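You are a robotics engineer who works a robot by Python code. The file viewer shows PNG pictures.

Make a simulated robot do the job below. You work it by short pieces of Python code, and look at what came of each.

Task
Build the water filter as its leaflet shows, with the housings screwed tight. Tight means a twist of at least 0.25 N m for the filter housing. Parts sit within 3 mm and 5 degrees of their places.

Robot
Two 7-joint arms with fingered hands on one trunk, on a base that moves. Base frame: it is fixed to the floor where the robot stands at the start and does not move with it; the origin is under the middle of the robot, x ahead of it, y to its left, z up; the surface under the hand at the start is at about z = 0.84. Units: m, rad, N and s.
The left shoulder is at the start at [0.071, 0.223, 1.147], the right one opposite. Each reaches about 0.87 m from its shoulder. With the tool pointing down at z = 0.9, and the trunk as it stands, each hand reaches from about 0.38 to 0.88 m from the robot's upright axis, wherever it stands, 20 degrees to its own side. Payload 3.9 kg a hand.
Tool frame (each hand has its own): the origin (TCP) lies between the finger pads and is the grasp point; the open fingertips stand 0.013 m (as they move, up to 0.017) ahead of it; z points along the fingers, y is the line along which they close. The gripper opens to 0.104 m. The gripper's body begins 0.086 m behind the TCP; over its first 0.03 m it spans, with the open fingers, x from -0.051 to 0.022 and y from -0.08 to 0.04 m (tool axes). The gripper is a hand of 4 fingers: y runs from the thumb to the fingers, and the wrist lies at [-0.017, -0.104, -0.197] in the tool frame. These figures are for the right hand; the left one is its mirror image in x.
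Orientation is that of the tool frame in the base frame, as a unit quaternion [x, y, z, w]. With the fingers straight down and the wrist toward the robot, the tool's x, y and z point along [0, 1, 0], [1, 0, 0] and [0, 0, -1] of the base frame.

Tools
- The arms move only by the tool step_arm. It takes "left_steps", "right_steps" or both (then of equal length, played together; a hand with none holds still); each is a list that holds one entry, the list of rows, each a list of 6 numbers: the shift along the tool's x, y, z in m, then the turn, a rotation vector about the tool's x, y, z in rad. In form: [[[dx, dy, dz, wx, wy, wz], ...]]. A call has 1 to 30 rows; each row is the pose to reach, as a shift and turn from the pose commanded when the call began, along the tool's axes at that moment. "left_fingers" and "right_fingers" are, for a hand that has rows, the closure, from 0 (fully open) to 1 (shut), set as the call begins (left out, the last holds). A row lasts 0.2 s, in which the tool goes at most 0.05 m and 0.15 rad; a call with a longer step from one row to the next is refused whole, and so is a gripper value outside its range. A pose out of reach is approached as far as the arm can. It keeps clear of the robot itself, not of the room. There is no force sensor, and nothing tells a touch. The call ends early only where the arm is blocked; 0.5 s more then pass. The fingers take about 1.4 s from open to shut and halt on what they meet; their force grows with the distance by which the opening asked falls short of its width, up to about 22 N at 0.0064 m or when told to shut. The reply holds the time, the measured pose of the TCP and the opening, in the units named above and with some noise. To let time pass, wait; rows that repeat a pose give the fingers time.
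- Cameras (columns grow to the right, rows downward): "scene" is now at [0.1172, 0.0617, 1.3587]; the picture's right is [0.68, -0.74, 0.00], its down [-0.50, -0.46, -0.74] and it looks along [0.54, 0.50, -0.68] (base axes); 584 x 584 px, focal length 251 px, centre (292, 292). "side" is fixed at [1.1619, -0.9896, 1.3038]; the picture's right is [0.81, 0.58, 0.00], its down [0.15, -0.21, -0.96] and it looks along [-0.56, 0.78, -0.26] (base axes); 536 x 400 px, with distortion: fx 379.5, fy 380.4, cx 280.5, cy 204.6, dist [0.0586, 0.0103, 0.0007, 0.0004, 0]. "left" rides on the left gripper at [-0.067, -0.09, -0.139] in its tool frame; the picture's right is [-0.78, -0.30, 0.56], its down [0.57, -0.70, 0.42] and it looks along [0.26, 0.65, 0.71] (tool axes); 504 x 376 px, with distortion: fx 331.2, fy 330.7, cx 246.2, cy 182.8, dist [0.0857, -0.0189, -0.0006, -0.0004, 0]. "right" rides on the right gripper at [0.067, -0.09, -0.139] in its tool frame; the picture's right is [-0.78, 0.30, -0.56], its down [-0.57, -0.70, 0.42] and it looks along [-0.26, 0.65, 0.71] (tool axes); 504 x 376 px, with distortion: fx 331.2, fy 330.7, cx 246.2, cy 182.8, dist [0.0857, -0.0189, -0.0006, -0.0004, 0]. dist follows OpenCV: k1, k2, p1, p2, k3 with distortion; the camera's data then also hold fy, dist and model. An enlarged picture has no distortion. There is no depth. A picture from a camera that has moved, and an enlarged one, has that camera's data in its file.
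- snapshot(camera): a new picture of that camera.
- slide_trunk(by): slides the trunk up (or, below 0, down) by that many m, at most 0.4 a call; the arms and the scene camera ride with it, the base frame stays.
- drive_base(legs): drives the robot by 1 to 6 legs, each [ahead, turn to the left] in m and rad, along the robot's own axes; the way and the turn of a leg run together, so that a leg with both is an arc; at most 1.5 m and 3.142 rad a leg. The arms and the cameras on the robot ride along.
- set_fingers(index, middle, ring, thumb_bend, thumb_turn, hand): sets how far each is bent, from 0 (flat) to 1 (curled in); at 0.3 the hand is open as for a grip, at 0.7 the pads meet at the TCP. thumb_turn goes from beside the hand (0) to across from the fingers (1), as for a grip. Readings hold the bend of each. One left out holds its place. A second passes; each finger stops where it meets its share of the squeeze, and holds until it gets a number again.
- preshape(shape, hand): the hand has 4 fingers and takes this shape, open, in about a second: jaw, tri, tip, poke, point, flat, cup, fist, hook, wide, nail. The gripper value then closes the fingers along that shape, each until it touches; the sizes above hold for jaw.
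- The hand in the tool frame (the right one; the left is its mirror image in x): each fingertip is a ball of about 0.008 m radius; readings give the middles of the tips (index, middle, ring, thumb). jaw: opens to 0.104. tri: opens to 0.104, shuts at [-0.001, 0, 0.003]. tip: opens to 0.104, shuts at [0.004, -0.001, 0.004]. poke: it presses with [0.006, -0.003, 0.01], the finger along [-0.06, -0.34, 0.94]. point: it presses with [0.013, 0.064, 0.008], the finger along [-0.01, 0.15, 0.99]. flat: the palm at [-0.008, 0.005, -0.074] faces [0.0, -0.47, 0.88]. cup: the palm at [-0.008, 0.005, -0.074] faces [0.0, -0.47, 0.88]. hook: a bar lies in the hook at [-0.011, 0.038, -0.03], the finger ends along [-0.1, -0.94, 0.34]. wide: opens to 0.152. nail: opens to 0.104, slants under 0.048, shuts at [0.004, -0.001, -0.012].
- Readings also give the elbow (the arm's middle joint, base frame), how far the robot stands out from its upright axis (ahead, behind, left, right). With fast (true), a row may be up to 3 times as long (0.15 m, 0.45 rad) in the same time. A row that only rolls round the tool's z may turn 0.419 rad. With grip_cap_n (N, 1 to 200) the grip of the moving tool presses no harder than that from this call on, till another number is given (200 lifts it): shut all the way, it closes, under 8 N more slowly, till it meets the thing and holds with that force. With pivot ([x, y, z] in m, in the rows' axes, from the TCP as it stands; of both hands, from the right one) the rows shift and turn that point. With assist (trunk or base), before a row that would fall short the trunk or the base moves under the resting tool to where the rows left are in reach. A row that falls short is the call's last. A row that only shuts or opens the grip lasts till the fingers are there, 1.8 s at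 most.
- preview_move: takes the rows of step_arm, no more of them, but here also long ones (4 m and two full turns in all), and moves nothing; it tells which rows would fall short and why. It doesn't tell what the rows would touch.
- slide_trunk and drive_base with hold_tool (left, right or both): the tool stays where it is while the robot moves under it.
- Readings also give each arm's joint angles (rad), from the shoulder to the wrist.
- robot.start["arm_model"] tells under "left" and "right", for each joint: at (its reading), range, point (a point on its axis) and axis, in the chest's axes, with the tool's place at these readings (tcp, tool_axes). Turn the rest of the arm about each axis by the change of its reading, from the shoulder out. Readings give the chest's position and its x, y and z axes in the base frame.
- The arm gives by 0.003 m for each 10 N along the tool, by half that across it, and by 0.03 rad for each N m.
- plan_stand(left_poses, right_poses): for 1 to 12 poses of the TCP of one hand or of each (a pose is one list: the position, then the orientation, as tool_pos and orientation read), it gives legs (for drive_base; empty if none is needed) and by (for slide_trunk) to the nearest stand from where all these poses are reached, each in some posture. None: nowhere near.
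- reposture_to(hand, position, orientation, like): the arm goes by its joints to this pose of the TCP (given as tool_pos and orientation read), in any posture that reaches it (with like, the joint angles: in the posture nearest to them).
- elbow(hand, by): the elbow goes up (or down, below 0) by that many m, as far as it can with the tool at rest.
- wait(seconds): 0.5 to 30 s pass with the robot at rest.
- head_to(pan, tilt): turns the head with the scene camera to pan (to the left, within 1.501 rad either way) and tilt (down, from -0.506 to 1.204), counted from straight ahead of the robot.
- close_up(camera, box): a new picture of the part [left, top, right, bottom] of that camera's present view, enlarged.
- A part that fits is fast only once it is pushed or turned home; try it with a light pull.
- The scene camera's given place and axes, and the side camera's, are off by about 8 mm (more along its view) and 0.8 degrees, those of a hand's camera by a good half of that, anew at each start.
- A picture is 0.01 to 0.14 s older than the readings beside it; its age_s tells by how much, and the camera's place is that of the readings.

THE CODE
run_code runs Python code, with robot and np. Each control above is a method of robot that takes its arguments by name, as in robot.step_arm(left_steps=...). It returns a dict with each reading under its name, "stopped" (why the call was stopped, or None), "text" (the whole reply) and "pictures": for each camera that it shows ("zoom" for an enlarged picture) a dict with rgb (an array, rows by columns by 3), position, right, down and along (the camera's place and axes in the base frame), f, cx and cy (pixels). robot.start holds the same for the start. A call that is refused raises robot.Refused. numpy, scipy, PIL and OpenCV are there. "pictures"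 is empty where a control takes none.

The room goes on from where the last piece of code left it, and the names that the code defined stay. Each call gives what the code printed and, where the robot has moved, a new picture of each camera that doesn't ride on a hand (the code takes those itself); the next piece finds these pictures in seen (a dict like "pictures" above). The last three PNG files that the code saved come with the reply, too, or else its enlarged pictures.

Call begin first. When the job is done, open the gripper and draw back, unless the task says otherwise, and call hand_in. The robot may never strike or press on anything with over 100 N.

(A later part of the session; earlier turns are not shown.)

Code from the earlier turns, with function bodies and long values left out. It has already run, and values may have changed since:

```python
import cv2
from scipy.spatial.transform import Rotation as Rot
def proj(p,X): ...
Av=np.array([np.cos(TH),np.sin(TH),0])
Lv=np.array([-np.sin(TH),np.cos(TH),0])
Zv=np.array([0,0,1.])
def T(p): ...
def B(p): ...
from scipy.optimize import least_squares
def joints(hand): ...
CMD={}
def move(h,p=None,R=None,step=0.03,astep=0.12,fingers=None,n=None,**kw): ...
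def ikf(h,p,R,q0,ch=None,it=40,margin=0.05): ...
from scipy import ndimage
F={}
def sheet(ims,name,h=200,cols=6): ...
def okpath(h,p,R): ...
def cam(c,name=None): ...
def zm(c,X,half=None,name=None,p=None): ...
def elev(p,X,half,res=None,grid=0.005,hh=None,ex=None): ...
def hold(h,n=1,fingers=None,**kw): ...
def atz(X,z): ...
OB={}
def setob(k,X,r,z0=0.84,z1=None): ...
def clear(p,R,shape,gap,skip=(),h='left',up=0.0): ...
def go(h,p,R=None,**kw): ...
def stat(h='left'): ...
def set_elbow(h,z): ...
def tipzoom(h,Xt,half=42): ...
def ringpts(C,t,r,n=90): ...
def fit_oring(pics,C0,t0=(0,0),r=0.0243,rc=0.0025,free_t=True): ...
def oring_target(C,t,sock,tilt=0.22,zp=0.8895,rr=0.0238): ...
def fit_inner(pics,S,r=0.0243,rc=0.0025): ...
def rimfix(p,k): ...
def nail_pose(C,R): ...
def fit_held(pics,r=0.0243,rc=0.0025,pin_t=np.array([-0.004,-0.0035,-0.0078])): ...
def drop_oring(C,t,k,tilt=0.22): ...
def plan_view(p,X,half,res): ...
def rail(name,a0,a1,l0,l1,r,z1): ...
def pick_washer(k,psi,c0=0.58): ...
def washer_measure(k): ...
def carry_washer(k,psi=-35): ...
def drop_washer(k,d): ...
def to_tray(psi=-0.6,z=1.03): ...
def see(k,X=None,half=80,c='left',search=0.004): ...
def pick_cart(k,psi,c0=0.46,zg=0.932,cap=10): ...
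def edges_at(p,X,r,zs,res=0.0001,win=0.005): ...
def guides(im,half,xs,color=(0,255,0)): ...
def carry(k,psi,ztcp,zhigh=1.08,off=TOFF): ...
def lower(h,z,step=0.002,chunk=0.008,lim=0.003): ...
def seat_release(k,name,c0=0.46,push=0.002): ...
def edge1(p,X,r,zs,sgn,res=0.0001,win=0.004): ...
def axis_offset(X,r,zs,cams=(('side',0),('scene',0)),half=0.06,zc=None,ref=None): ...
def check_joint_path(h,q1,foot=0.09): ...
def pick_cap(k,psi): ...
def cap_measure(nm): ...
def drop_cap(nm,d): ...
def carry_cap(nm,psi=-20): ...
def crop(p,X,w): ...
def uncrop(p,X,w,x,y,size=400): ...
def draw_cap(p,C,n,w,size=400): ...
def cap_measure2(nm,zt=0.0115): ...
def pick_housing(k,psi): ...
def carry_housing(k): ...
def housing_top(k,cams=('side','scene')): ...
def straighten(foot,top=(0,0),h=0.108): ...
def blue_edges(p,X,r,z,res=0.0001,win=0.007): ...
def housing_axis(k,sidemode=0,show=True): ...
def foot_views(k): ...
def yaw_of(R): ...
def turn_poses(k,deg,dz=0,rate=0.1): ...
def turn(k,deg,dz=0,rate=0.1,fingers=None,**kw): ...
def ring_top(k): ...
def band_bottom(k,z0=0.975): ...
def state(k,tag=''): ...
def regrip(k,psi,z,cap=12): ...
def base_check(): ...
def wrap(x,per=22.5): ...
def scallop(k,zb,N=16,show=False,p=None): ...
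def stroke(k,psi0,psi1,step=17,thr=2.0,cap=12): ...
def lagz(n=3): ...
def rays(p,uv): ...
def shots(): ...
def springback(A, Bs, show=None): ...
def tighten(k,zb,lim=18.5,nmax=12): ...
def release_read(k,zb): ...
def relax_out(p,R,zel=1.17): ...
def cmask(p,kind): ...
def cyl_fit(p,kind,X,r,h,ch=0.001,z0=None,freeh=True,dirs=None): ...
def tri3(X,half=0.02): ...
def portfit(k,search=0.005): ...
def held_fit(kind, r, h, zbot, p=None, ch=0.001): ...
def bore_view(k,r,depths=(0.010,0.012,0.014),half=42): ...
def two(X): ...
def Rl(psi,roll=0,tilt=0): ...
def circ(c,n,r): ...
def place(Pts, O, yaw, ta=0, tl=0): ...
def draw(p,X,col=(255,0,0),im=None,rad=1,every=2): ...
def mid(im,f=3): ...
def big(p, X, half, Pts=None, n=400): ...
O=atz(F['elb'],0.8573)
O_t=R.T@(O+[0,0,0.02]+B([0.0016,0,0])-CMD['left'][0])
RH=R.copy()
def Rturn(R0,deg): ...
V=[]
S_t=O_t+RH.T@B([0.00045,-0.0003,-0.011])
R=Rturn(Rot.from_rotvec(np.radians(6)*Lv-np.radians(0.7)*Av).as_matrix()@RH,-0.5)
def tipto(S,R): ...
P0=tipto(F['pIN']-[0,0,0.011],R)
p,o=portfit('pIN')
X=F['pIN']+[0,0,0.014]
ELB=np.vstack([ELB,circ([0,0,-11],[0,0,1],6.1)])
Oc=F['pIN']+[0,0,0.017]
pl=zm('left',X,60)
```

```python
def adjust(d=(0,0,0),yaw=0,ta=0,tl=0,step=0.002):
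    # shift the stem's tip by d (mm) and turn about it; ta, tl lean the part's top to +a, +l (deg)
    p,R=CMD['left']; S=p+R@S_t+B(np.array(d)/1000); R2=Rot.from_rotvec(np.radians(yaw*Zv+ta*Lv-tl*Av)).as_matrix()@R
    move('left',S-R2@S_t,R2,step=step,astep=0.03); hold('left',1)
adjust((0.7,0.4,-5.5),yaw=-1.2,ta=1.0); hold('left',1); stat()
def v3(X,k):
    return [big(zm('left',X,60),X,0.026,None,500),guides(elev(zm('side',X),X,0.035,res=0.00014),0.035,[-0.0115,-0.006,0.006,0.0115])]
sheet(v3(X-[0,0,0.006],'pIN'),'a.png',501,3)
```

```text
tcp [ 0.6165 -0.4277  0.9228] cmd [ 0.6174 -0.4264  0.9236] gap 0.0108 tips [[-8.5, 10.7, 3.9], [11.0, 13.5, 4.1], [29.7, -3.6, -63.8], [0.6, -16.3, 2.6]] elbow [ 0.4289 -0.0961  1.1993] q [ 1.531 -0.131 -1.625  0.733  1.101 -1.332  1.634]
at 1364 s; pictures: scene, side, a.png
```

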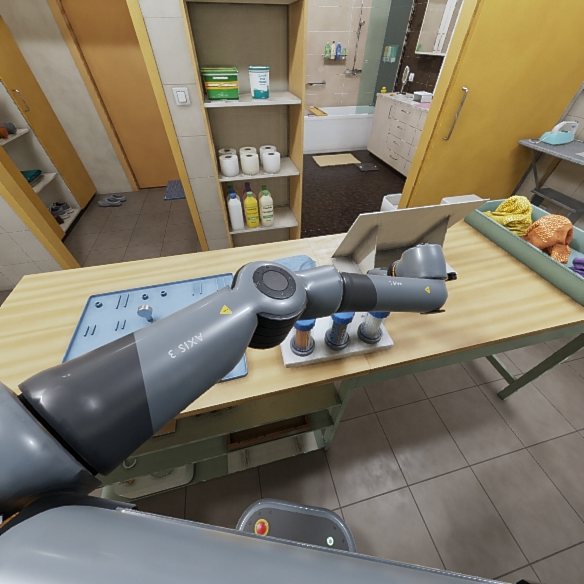

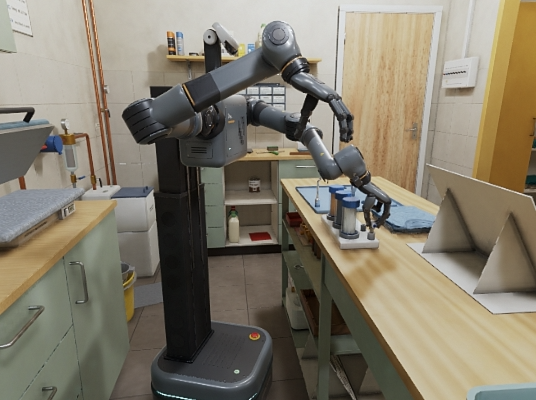

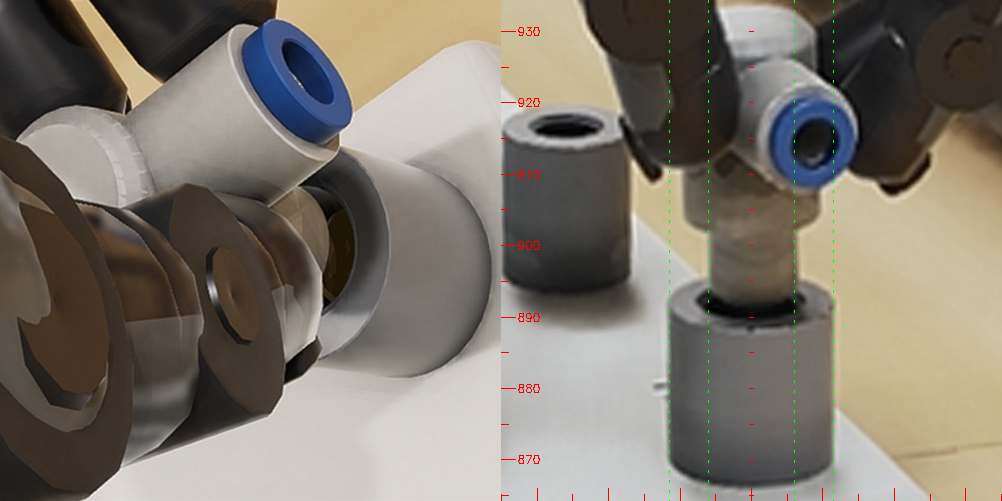

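```python
adjust((-0.35,0.15,-1)); z0=CMD['left'][0][2]
lower('left',z0-0.003,step=0.001,chunk=0.003,lim=0.002); a=v3(X-[0,0,0.006],'pIN')
lower('left',z0-0.007,step=0.001,chunk=0.002,lim=0.002); b=v3(X-[0,0,0.006],'pIN'); stat()
sheet(a+b,'a.png',401,4)
```

```text
z 0.9196 lag -0.3 tipz [  2.6   3.  -63.8   1.6]
  z 0.9176 lag -0.8 tipz [  3.2   3.1 -63.8   2.5]
  z 0.9156 lag -0.1 tipz [  3.2   3.1 -63.8   2.5]
tcp [ 0.6151 -0.4274  0.9155] cmd [ 0.617  -0.4262  0.9156] gap 0.0097 tips [[-7.3, 8.5, 3.2], [11.2, 9.3, 3.1], [29.7, -3.6, -63.8], [0.1, -11.9, 2.5]] elbow [ 0.4288 -0.0948  1.1972] q [ 1.518 -0.147 -1.632  0.71   1.096 -1.319  1.632]
at 1367 s; pictures: scene, side, a.png
```

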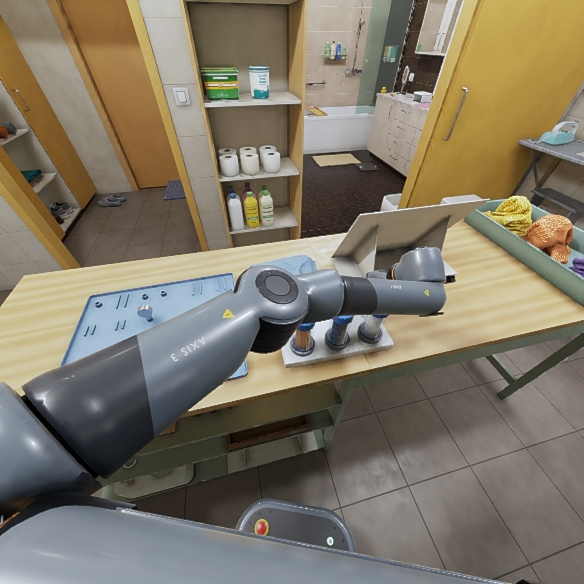

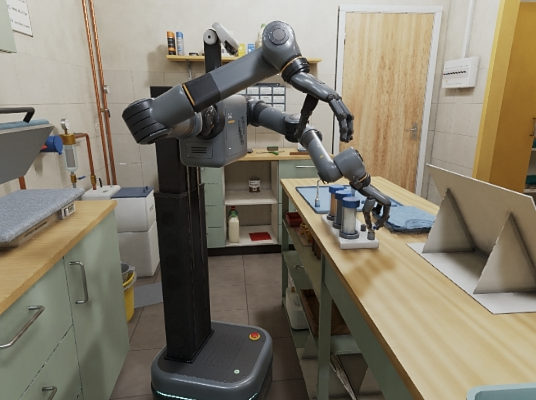

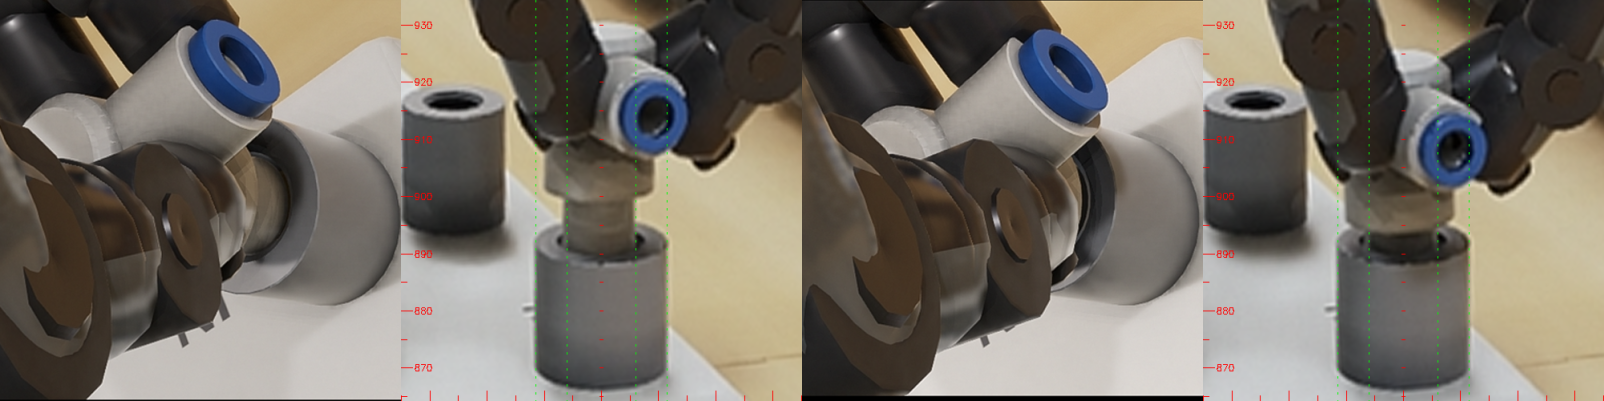

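```python
def edgefit(views,model,x0,free,tol=(6,3,2),prior=None,show=True):
    # views: pictures; model(x,i) -> list of (points Nx3 along a contour, sign unused); fits the free parameters to colour edges
    x=np.array(x0,float); free=list(free)
    G=[]
    for p in views:
        im=cv2.GaussianBlur(np.asarray(p['rgb']).astype(np.float32),(0,0),1.0); G.append(im)
    for t in tol:
        obs=[]
        for i,p in enumerate(views):
            for j,Cn in enumerate(model(x,i)):
                uv=proj(p,Cn); tg=np.gradient(uv,axis=0); nr=np.stack([-tg[:,1],tg[:,0]],1); nr/=np.linalg.norm(nr,axis=1)[:,None]+1e-9
                sc=p['f']/np.linalg.norm(Cn[0]-p['position'])/1000; tt=max(2.0,t*sc*0.2); d=np.linspace(-tt,tt,41); S=uv[:,None]+d[None,:,None]*nr[:,None]
                c=np.stack([ndimage.map_coordinates(G[i][...,k],[S[...,1],S[...,0]],order=1,mode='nearest') for k in range(3)],-1)
                g=np.linalg.norm(np.gradient(c,d,axis=1),axis=2); a=g.argmax(1); ok=(g.max(1)>2.5)&(a>0)&(a<40)
                obs.append((i,j,ok,S[np.arange(len(a)),a],nr,sc))
        def f(u):
            y=x.copy(); y[free]=u; M=[model(y,i) for i in range(len(views))]
            r=[((proj(views[i],M[i][j])-Q)*nr).sum(1)[ok]/sc/0.12 for i,j,ok,Q,nr,sc in obs]
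            return np.concatenate(r+([prior(y)] if prior else []))
        s=least_squares(f,x[free],loss='cauchy'); x[free]=s.x
    print('fit',x.round(2),'inl',round(float(np.mean(np.abs(s.fun)<1.5)),2),'n',len(s.fun)); return x
def arc(c,u,v,r,a0=0,a1=360,n=48):
    t=np.radians(np.linspace(a0,a1,n)); return np.array(c,float)+r*(np.cos(t)[:,None]*np.array(u,float)+np.sin(t)[:,None]*np.array(v,float))
def sidelines(p,c0,c1,r,n=16,which=(1,-1)):
    ax=(c1-c0)/np.linalg.norm(c1-c0); d=c0-p['position']; d=d-ax*(d@ax); D=np.linalg.norm(d); d/=D; e=np.cross(d,ax); s=r/D
    return [c0+np.linspace(0,1,n)[:,None]*(c1-c0)+r*(w*e*np.sqrt(1-s*s)-d*s) for w in which]
def facing(p,c,r,span=75,n=32):
    d=p['position']-c; a=np.degrees(np.arctan2(T(d)[1],T(d)[0])); return arc(c,Av,Lv,r,a-span,a+span,n)
hold('left',1); X=F['pIN']+B([0,-0.008,0.008]); VW=[zm('left',X,60),zm('side',X)]
def m_elb(x,i):
    # x: yaw, shoulder height, nozzle length, then each view's own shift (a,l) of the port
    p=VW[i]; C=F['pIN']+B([x[3+2*i],x[4+2*i],x[7] if i else 0])/1000; O=C+Zv*x[1]/1000
    out=[place(arc([0,-x[2],17],[1,0,0],[0,0,1],r),O,x[0]) for r in (6.0,3.3)]
    out+=sidelines(p,C-Zv*0.018,C-Zv*0.004,0.0115,which=(1,-1) if i else (1,))
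    out+=[facing(p,C,0.0115,60) if i else arc(C,Av,Lv,0.0115,-130,-70,24)]
    return out
x=edgefit(VW,m_elb,[-1,4.5,24.6,0.6,-0.3,0,0,0.6],range(8),prior=lambda y:np.r_[(y[2]-24.6)/0.3,(y[5]*0.38+y[6]*0.92)/0.1])
sheet([big(p,X,0.03,np.vstack(m_elb(x,i)),600) for i,p in enumerate(VW)],'a.png',600,2)
```

```text
fit [-1.59  6.11 24.26  0.41 -1.22  0.03 -0.01  0.78] inl 0.58 n 212
at 1367 s; pictures: scene, side, a.png
```

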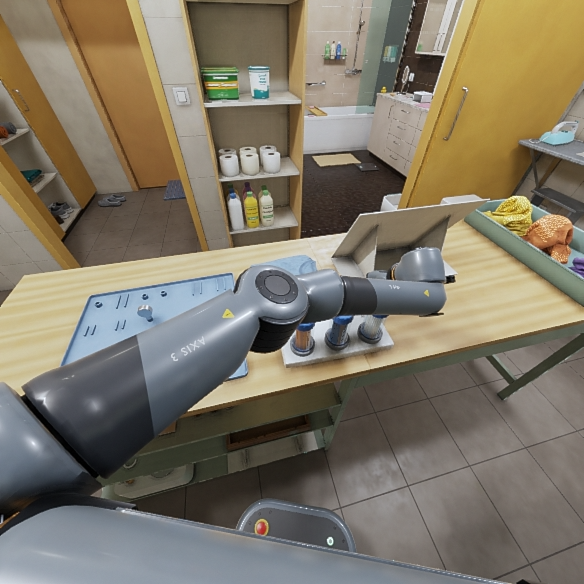

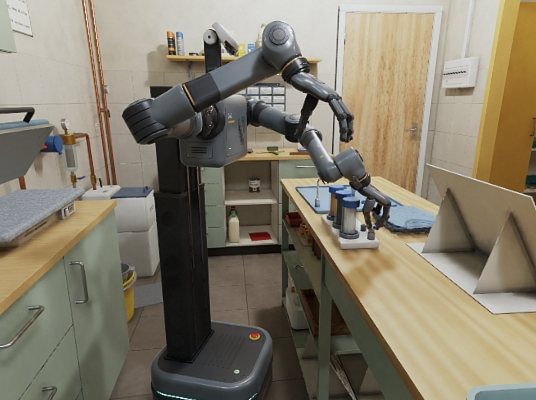

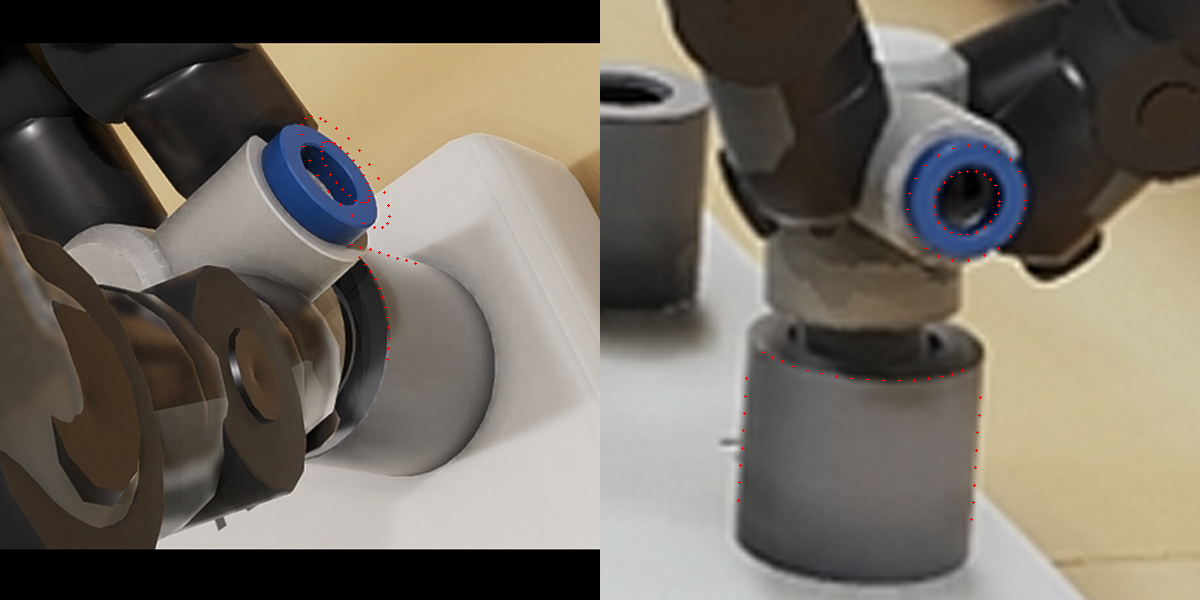

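```python
adjust((0.2,-0.5,0),yaw=-1.2,tl=-1.5); z0=CMD['left'][0][2]
lower('left',z0-0.0045,step=0.001,chunk=0.0015,lim=0.002); hold('left',1); stat()
X=F['pIN']+B([0,-0.008,0.006]); VW=[zm('left',X,60),zm('side',X)]
x=edgefit(VW,m_elb,[-2,0.5,24.6,0.6,-0.3,0,0,0.7],range(8),prior=lambda y:np.r_[(y[2]-24.6)/0.3,(y[5]*0.38+y[6]*0.92)/0.1])
sheet([big(p,X,0.03,np.vstack(m_elb(x,i)),600) for i,p in enumerate(VW)],'a.png',600,2)
```

```text
z 0.9139 lag -1.0 tipz [  3.2   3.1 -63.8   2.5]
  z 0.9124 lag -0.3 tipz [  3.2   3.1 -63.8   2.5]
  z 0.9109 lag -0.6 tipz [  3.2   3.1 -63.8   2.5]
tcp [ 0.616  -0.429   0.9103] cmd [ 0.6171 -0.4276  0.9109] gap 0.0096 tips [[-7.3, 8.5, 3.2], [11.2, 9.3, 3.1], [29.7, -3.6, -63.8], [0.1, -11.9, 2.5]] elbow [ 0.41   -0.1059  1.1956] q [ 1.52  -0.208 -1.681  0.611  1.138 -1.29   1.578]
fit [-0.48  0.59 24.22  0.26 -1.22 -0.06  0.03  0.56] inl 0.68 n 278
at 1370 s; pictures: scene, side, a.png
```

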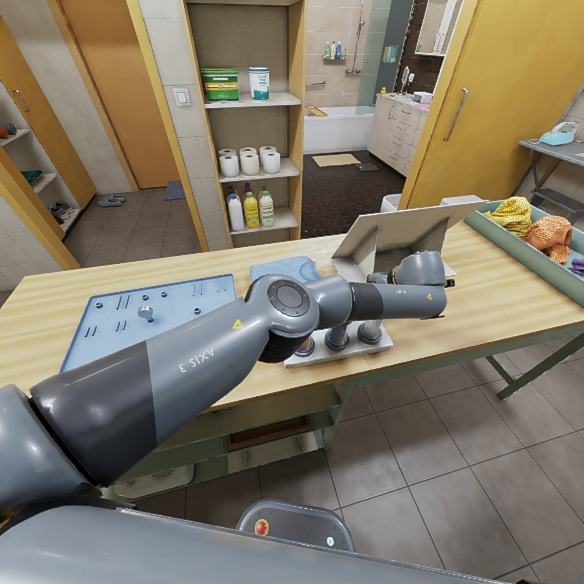

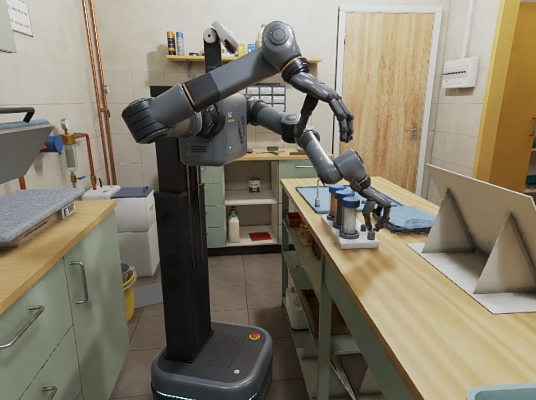

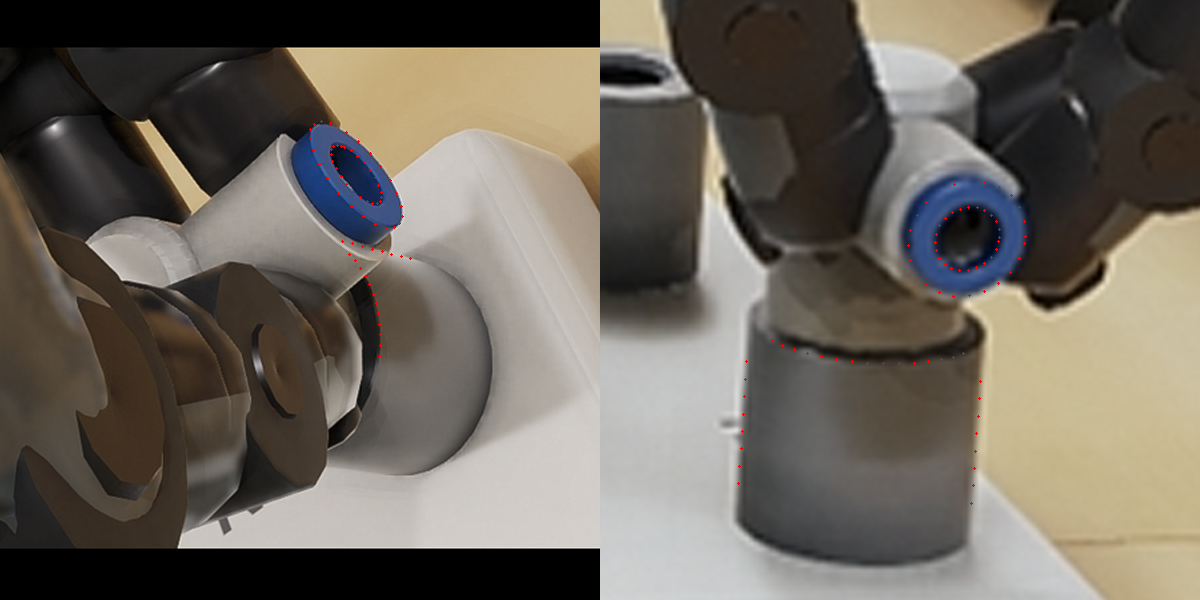

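```python
adjust((0,0,0),yaw=-2.0); hold('left',1)
def elbfit(h0=0.5):
    global VW
    VW=[zm('left',X,60),zm('side',X)]
    x=edgefit(VW,m_elb,[-2,h0,24.3,0.4,-1.0,0,0,0.6],range(8),prior=lambda y:np.r_[(y[2]-24.4)/0.3,(y[5]*0.38+y[6]*0.92)/0.1])
    return [big(p,X,0.03,np.vstack(m_elb(x,i)),400) for i,p in enumerate(VW)]
a=elbfit(); z0=CMD['left'][0][2]
lower('left',z0-0.002,step=0.001,chunk=0.001,lim=0.003); hold('left',2); stat(); b=elbfit(0)
sheet(a+b,'a.png',400,4)
```

```text
fit [ 0.18  0.5  24.54  0.13 -0.98 -0.05  0.02  0.59] inl 0.73 n 267
  z 0.9099 lag 0.3 tipz [  3.2   3.1 -63.8   2.5]
  z 0.9089 lag 0.9 tipz [  3.2   3.1 -63.8   2.5]
tcp [ 0.6161 -0.4293  0.9098] cmd [ 0.6167 -0.4277  0.9089] gap 0.0096 tips [[-7.3, 8.5, 3.2], [11.2, 9.3, 3.1], [29.7, -3.6, -63.8], [0.1, -11.9, 2.5]] elbow [ 0.4183 -0.0989  1.1974] q [ 1.518 -0.182 -1.681  0.656  1.122 -1.278  1.571]
fit [ 0.26  0.41 24.48 -0.71 -1.56 -0.05  0.02  0.61] inl 0.72 n 271
at 1373 s; pictures: scene, side, a.png
```

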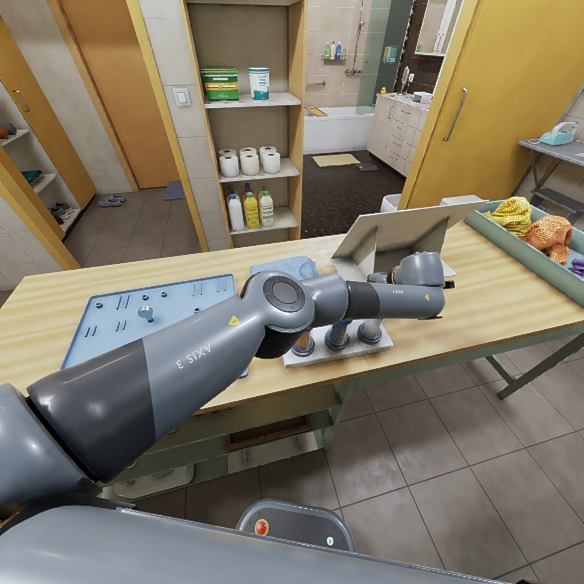

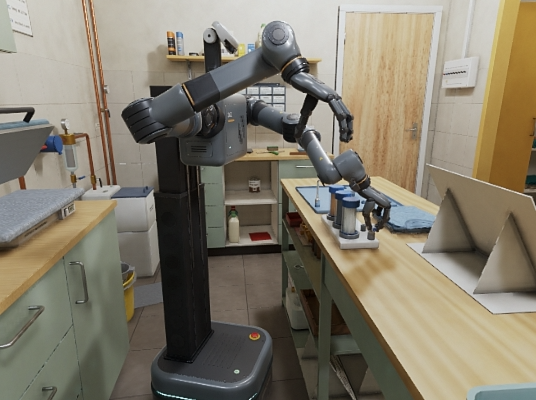

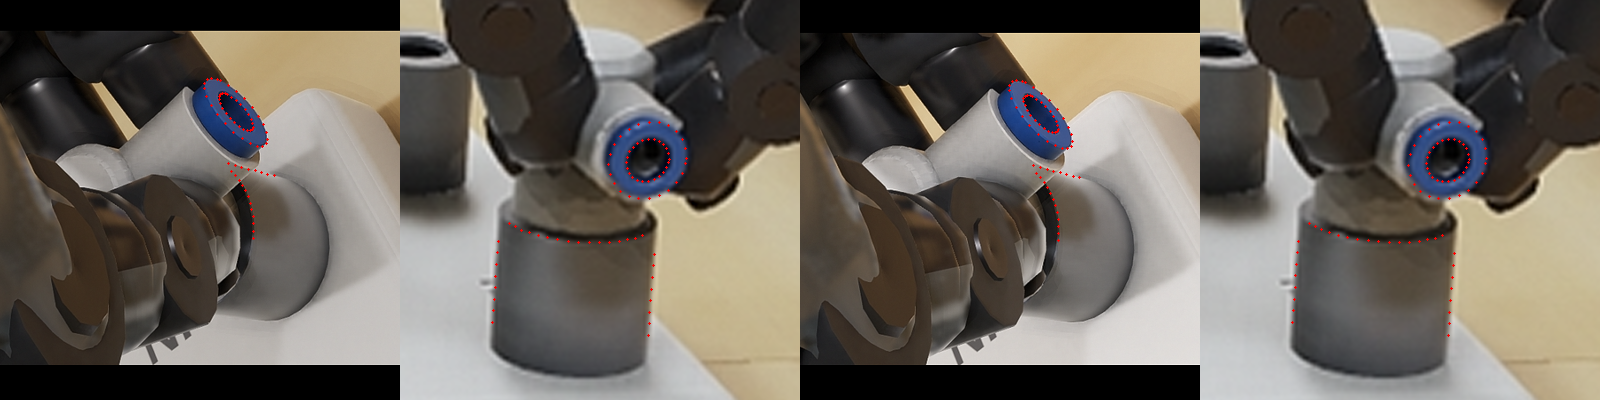

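```python
move('left',atz(CMD['left'][0],0.9109),step=0.001); hold('left',1); a=elbfit(0.4)
move('left',atz(CMD['left'][0],0.9130),step=0.0007); hold('left',2); stat(); b=elbfit(0.8)
sheet(a+b,'a.png',400,4)
```

```text
fit [ 0.15  0.49 24.53  0.06 -0.94 -0.04  0.01  0.62] inl 0.68 n 267
tcp [ 0.616  -0.4292  0.9108] cmd [ 0.6167 -0.4277  0.913 ] gap 0.0083 tips [[-8.0, 9.1, 3.6], [11.2, 9.3, 3.1], [29.7, -3.6, -63.8], [0.1, -11.9, 2.5]] elbow [ 0.4227 -0.1012  1.1981] q [ 1.522 -0.173 -1.676  0.672  1.121 -1.285  1.576]
fit [ 0.26  0.45 24.58  0.66 -0.42 -0.06  0.03  0.68] inl 0.71 n 265
at 1375 s; pictures: scene, side, a.png
```

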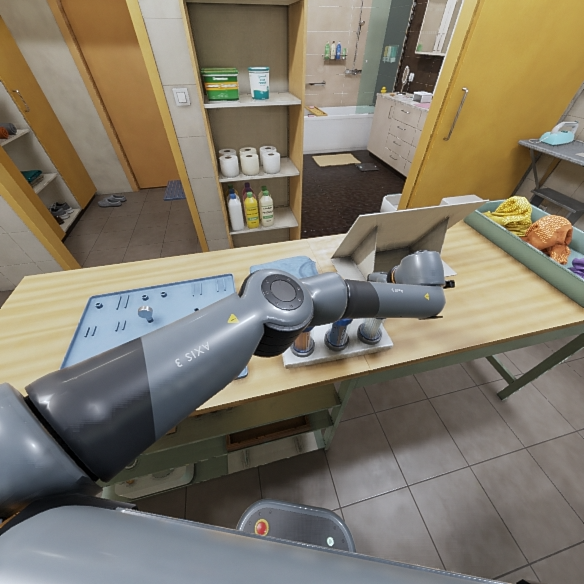

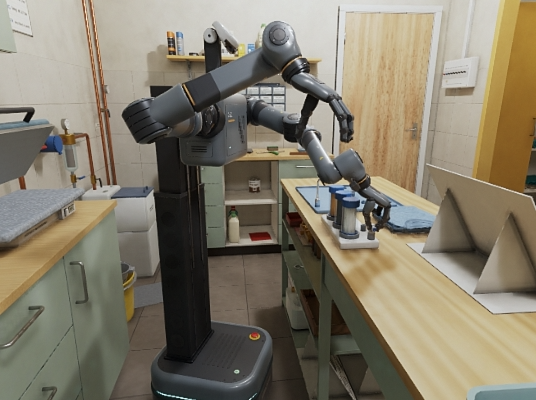

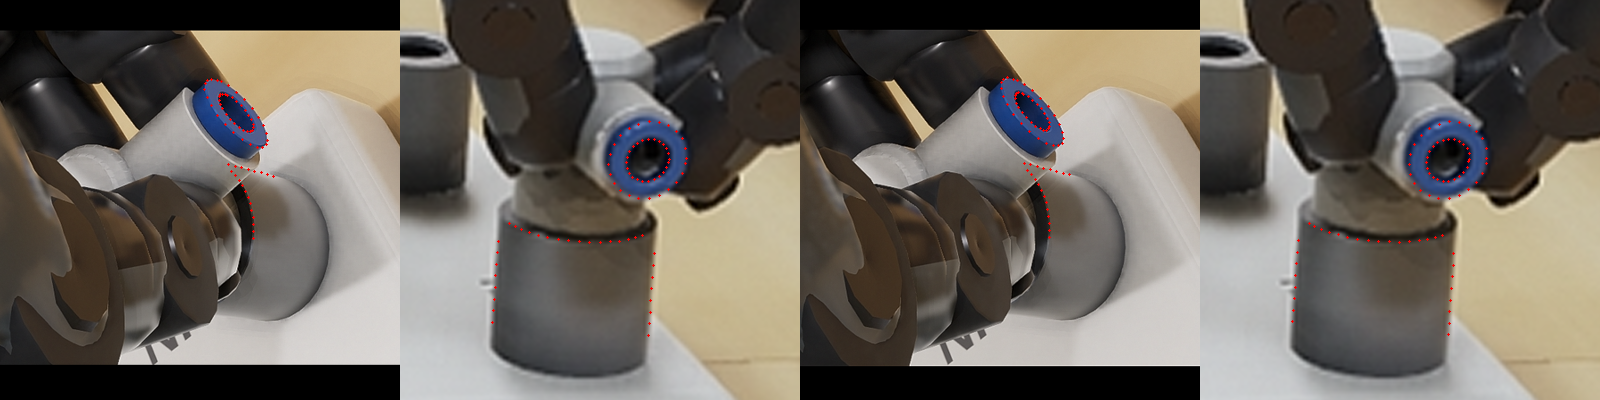

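```python
move('left',atz(CMD['left'][0],0.9109),step=0.001); hold('left',1,0.72); hold('left',2)
go('left',atz(CMD['left'][0],0.94),step=0.008); go('left',atz(CMD['left'][0]+B([0.006,0,0]),1.03),step=0.015); stat()
setob('elb',F['pIN'],0.0095,z1=0.918); setob('elb_n',F['pIN']+B([0,-0.018,0]),0.009,z1=0.916)
hold('left',1); X=F['pIN']+B([0,-0.008,0.012]); VW=[zm('left',X,42),zm('side',X)]
sheet([plan_view(VW[0],atz(X,0.9083),0.03,0.0001),big(VW[1],X,0.03,None,601),cam('left')['rgb']],'a.png',450,3)
```

```text
tcp [ 0.6198 -0.4277  1.0295] cmd [ 0.6227 -0.4277  1.03  ] gap 0.0312 tips [[-8.3, 21.8, 3.5], [11.2, 21.8, 3.7], [30.4, -6.7, -54.0], [-0.4, -24.0, 2.7]] elbow [ 0.4511 -0.0814  1.265 ] q [ 1.719  0.002 -1.559  0.894  1.218 -1.442  1.552]
at 1381 s; pictures: scene, side, a.png
```

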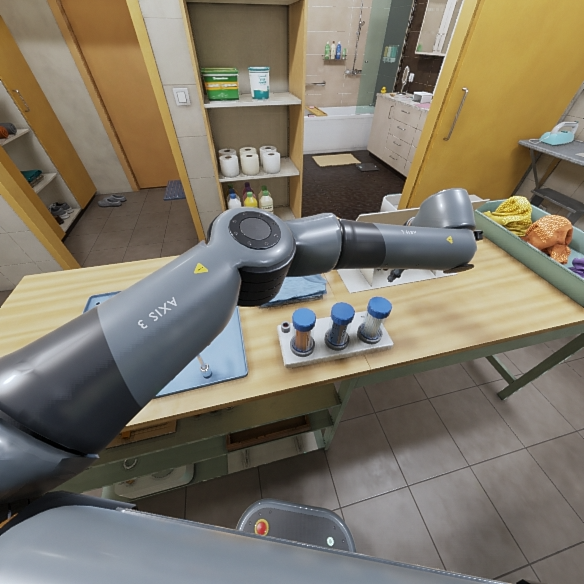

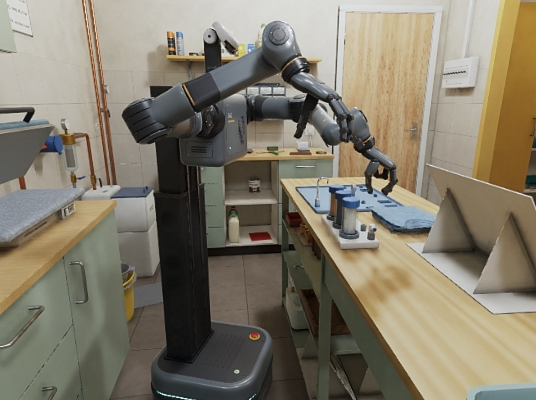

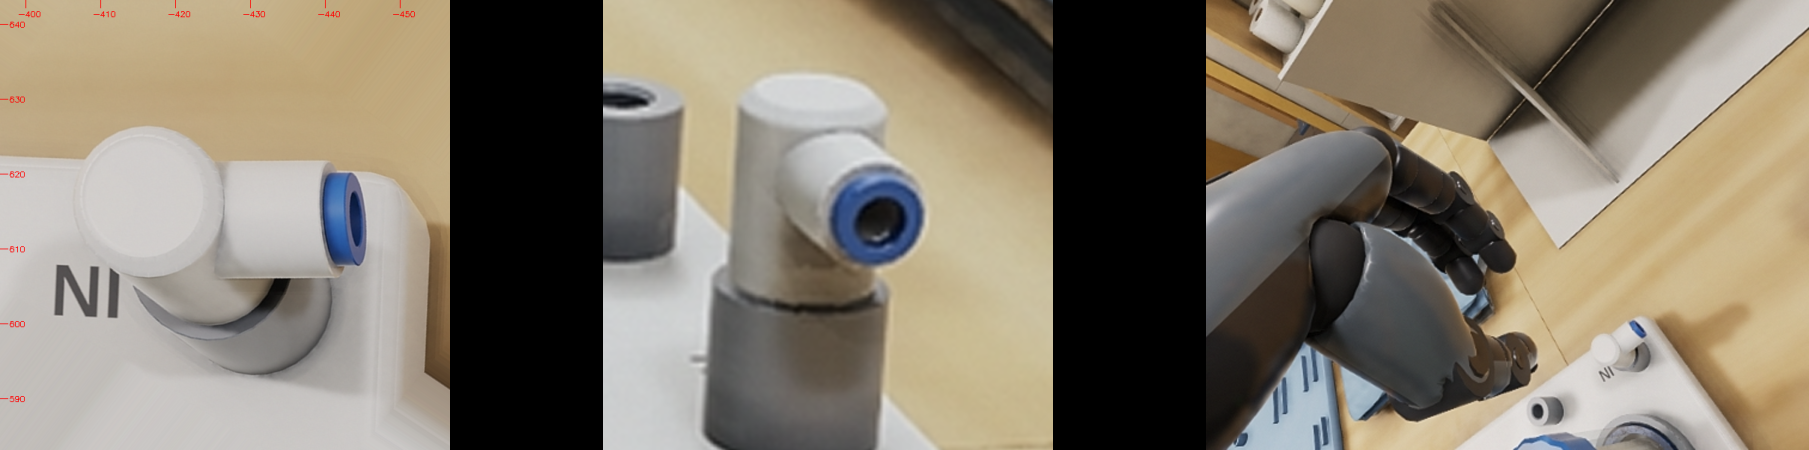

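```python
go('left',B([0.66,-0.30,1.06]),Rl(-30),step=0.025); set_elbow('left',1.15); stat()
go('left',B([0.72,-0.08,1.05]),Rl(-60),step=0.03); hold('left',1,0.45)
RG=Rl(-90,-10,-2); TG=np.array([0.0014,-0.0003,0.004]); OG=atz(F['gauge'],0.857); Pg=OG+[0,0,0.029]-RG@TG
print(okpath('left',Pg,RG),clear(Pg,RG,'tri',0.055,('gauge',),up=0.2))
go('left',atz(Pg,1.03),RG,step=0.025); stat(); go('left',atz(Pg,0.94),RG,step=0.02); hold('left',2); stat()
GA=np.vstack([circ([7,0,29],[1,0,0],19),circ([-7,0,29],[1,0,0],19),circ([0,0,0],[0,0,1],7.5)])
X=OG+[0,0,0.02]; VW=[zm('left',X,60),zm('side',X),zm('scene',X)]
sheet([big(p,X,0.038,place(GA,OG,0),520) for p in VW],'a.png',520,3)
```

```text
tcp [ 0.6583 -0.3003  1.0599] cmd [ 0.66 -0.3   1.06] gap 0.0311 tips [[-8.3, 21.8, 3.5], [11.2, 21.8, 3.7], [30.4, -6.7, -54.0], [-0.4, -24.0, 2.7]] elbow [0.5208 0.0978 1.1472] q [ 1.094  0.506 -0.927  1.707  0.641 -1.518  1.058]
True (0.0995, 'rail0_0')
tcp [0.7709 0.2205 1.0288] cmd [0.7713 0.2203 1.03  ] gap 0.055 tips [[-10.8, 35.8, 3.9], [10.7, 35.6, 3.0], [30.4, -6.7, -54.0], [0.8, -37.0, 2.3]] elbow [0.4683 0.3088 1.1914] q [ 0.698  1.19  -0.239  1.016  1.847 -1.791 -1.19 ]
tcp [0.7712 0.2192 0.9389] cmd [0.7713 0.2203 0.94  ] gap 0.055 tips [[-10.8, 35.8, 3.9], [10.7, 35.6, 3.0], [30.4, -6.7, -54.0], [0.8, -37.0, 2.3]] elbow [0.4718 0.2948 1.1583] q [ 0.649  1.087 -0.297  0.908  1.787 -1.681 -1.335]
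at 1393 s; pictures: scene, side, a.png
```

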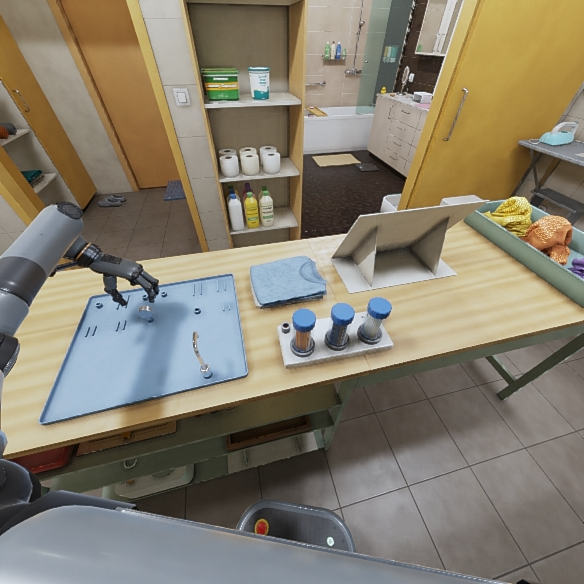

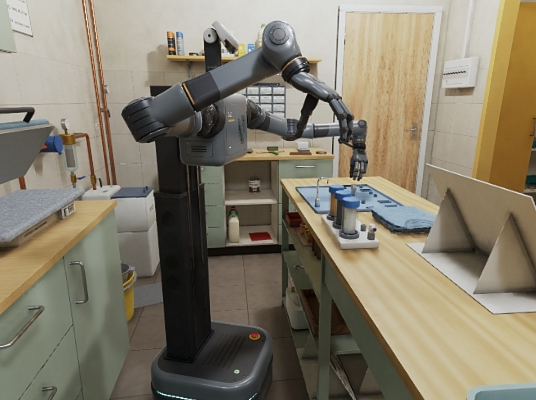

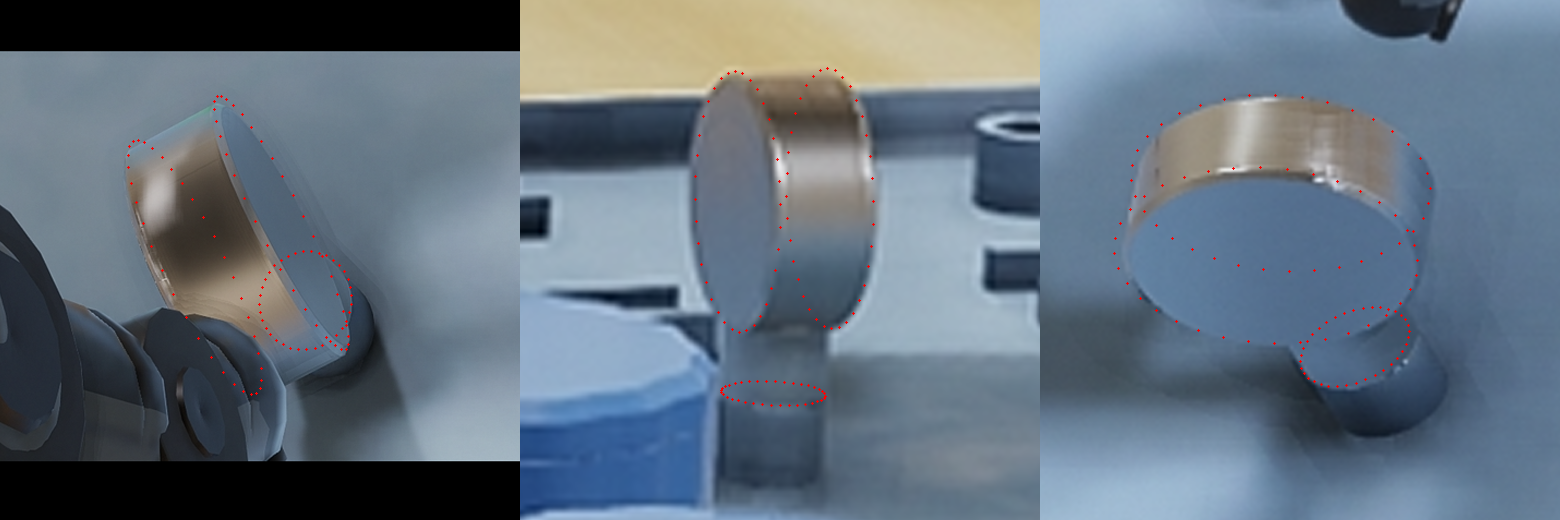

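```python
GA=np.vstack([circ([7,0,28.8],[1,0,0],18.2),circ([-7,0,28.8],[1,0,0],18.2),circ([6.3,0,28.8],[1,0,0],18.8),circ([-6.3,0,28.8],[1,0,0],18.8),circ([0,0,0],[0,0,1],7.7)])
hold('left',1,0.5); go('left',Pg+[0,0,0.02],RG,step=0.012); go('left',Pg,RG,step=0.005); hold('left',2); stat()
def gv(X,O=None,yaw=0,cams=('left','side','scene')): return [big(zm(c,X,70 if c=='left' else None),X,0.042,None if O is None else place(GA,O,yaw),480) for c in cams]
sheet(gv(X+[0,0,0.005],OG),'a.png',480,3)
```

```text
tcp [0.7703 0.2193 0.8902] cmd [0.7713 0.2203 0.8902] gap 0.0517 tips [[-9.3, 33.1, 3.9], [10.9, 33.7, 3.9], [30.4, -6.7, -54.0], [-0.1, -35.4, 2.0]] elbow [0.4795 0.2744 1.1427] q [ 0.675  1.002 -0.328  0.763  1.728 -1.642 -1.445]
at 1396 s; pictures: scene, side, a.png
```

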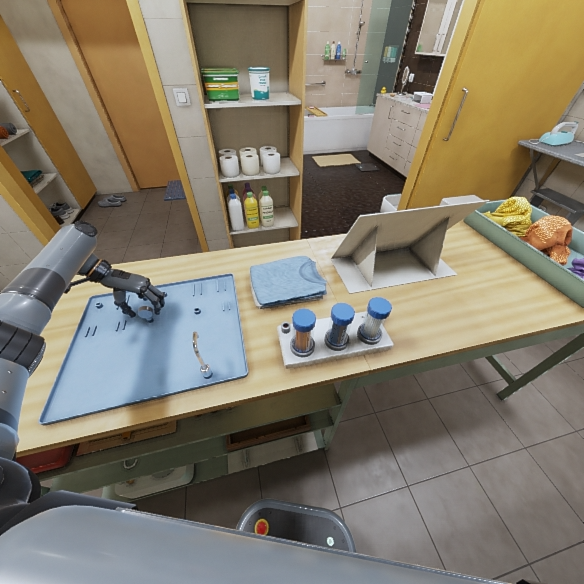

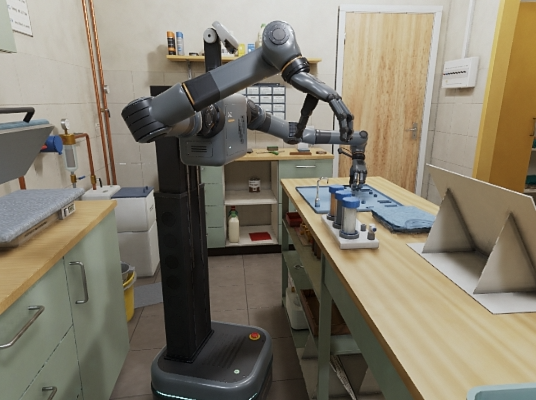

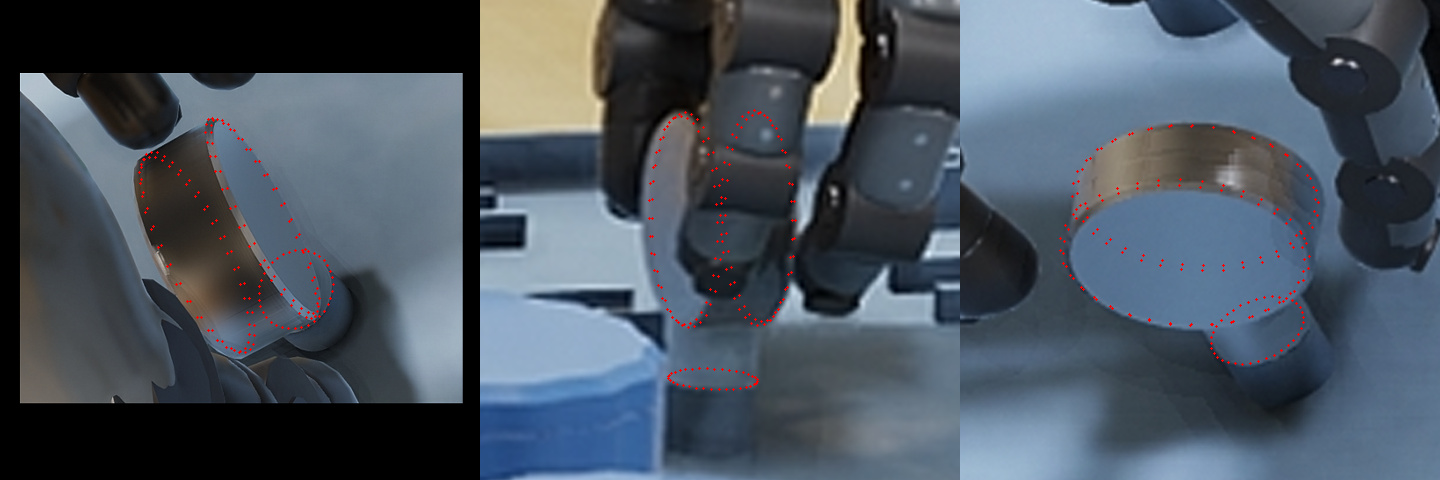

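```python
move('left',CMD['left'][0]+B([0.0006,0,0]),n=1); hold('left',1)
hold('left',1,1.0,grip_cap_n=6); hold('left',3); stat(); a=gv(X+[0,0,0.005],OG)
O_t=RG.T@(OG+B([0.0006,0,0])-CMD['left'][0])
move('left',CMD['left'][0]+[0,0,0.007],step=0.002); hold('left',1); stat()
move('left',CMD['left'][0]+[0,0,0.013],step=0.003); hold('left',2); stat(); b=gv(X+[0,0,0.015],OG+[0,0,0.02])
sheet(a+b,'a.png',480,3)
```

```text
tcp [0.7704 0.2191 0.8907] cmd [0.7719 0.2203 0.8902] gap 0.0326 tips [[-9.0, 23.2, 3.8], [10.8, 23.0, 3.4], [30.8, -5.4, -63.3], [-0.7, -26.3, 3.1]] elbow [0.4781 0.2753 1.1481] q [ 0.684  0.998 -0.33   0.749  1.724 -1.644 -1.45 ]
tcp [0.7708 0.2196 0.8974] cmd [0.7719 0.2203 0.8972] gap 0.0327 tips [[-8.5, 22.9, 3.6], [10.8, 23.0, 3.4], [29.8, -4.0, -64.4], [-0.7, -26.3, 3.1]] elbow [0.4802 0.2808 1.1481] q [ 0.675  1.011 -0.321  0.777  1.731 -1.651 -1.431]
tcp [0.7709 0.2186 0.9093] cmd [0.7719 0.2203 0.9102] gap 0.0324 tips [[-8.5, 22.9, 3.6], [10.8, 23.0, 3.4], [29.8, -4.0, -64.4], [-0.7, -26.3, 3.1]] elbow [0.4752 0.2817 1.1508] q [ 0.665  1.031 -0.309  0.819  1.742 -1.662 -1.401]
at 1402 s; pictures: scene, side, a.png
```

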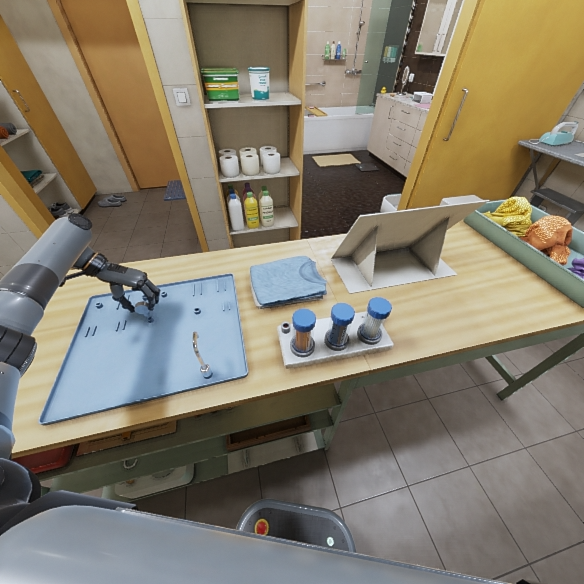

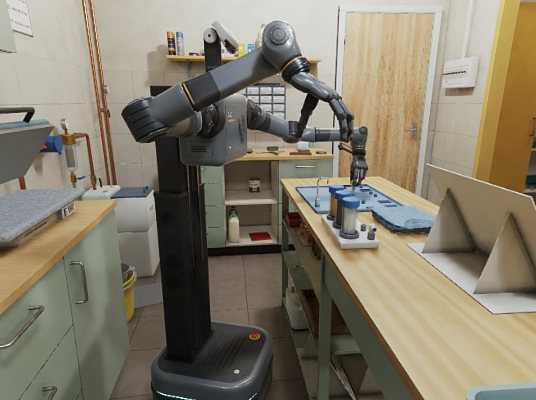

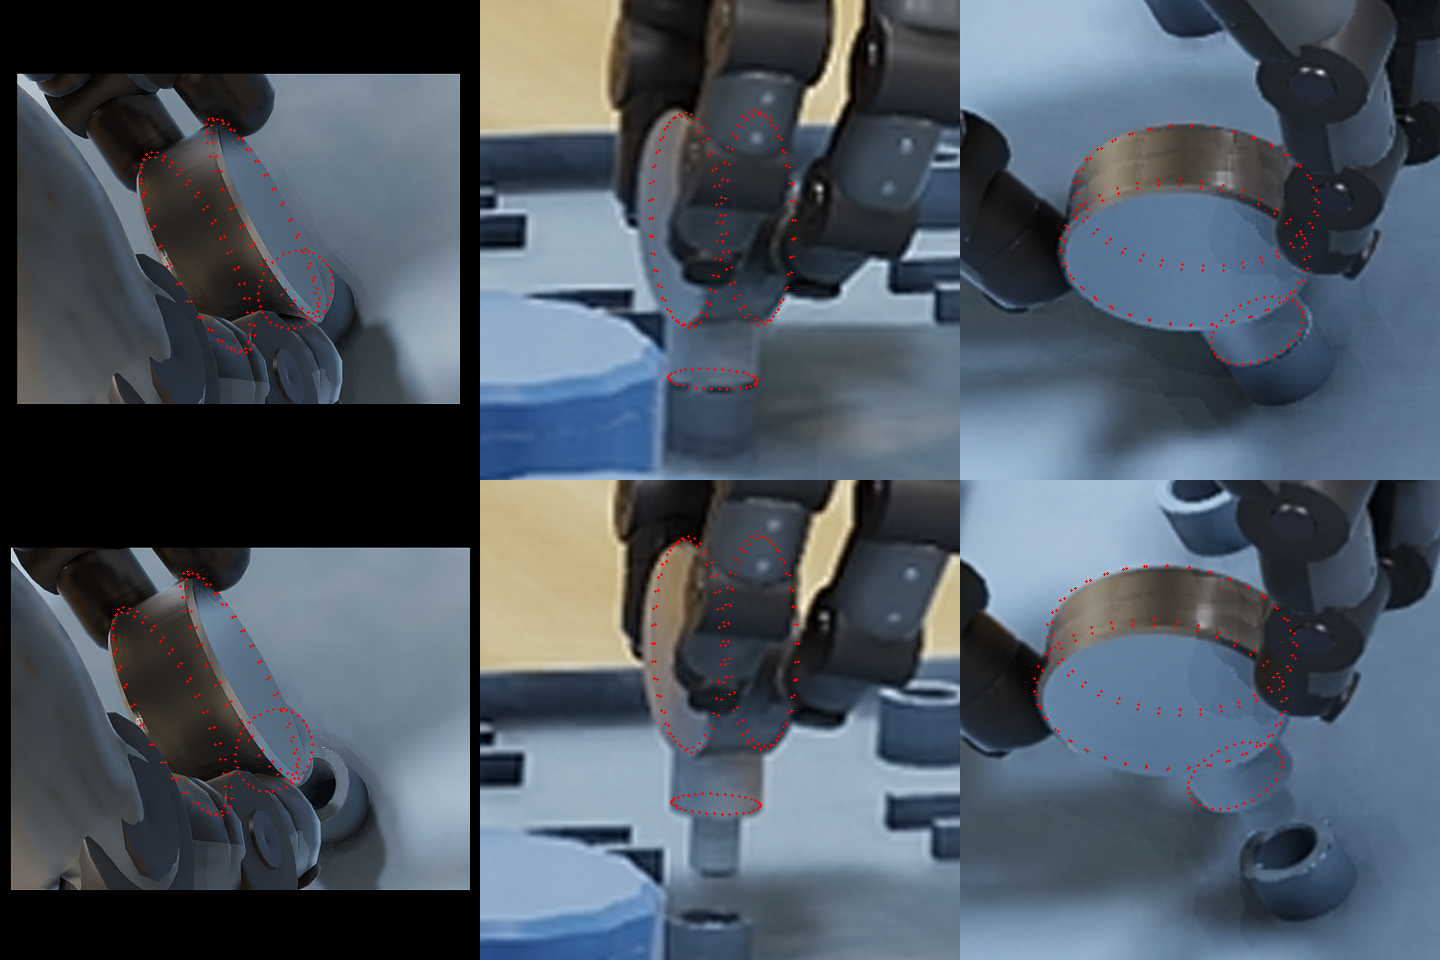

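```python
OB.pop('gauge'); RH=RG.copy()
go('left',atz(CMD['left'][0],1.05),step=0.02); go('left',B([0.72,-0.08,1.07]),Rturn(RH,20),step=0.025)
V=[]
for d in (67.5,-22.5):
    go('left',B([0.65,-0.26,1.09]),Rturn(RH,d),step=0.025); hold('left',2)
    Oc=CMD['left'][0]+CMD['left'][1]@O_t; X=Oc+[0,0,0.015]; V.append((d,Oc,zm('side',X),zm('scene',X),zm('left',X+[0,0,0.008],70)))
stat()
sheet([guides(elev(v[i],v[1]+[0,0,0.017],0.036,res=0.00014),0.036,[0]) for v in V for i in (2,3)],'a.png',515,2)
for v in V:
    print(v[0],edges_at(v[2],v[1],0.0043,[v[1][2]-0.007],win=0.003)[1].round(5),edges_at(v[2],v[1],0.0078,[v[1][2]+0.005],win=0.003)[1].round(5))
```

```text
tcp [ 0.6494 -0.2608  1.0901] cmd [ 0.65 -0.26  1.09] gap 0.0328 tips [[-8.5, 22.5, 4.4], [10.8, 23.0, 3.4], [29.8, -4.0, -64.4], [-0.4, -26.4, 3.9]] elbow [0.5309 0.0951 1.1915] q [ 1.203  0.548 -0.663  1.286  1.724 -1.552 -0.641]
67.5 [[ 6.6707 -0.0019  0.0043]] [[ 9.1459 -0.0021  0.0078]]
-22.5 [[ 6.8474 -0.0005  0.0043]] [[ 7.9191 -0.0007  0.0078]]
at 1414 s; pictures: scene, side, a.png
```

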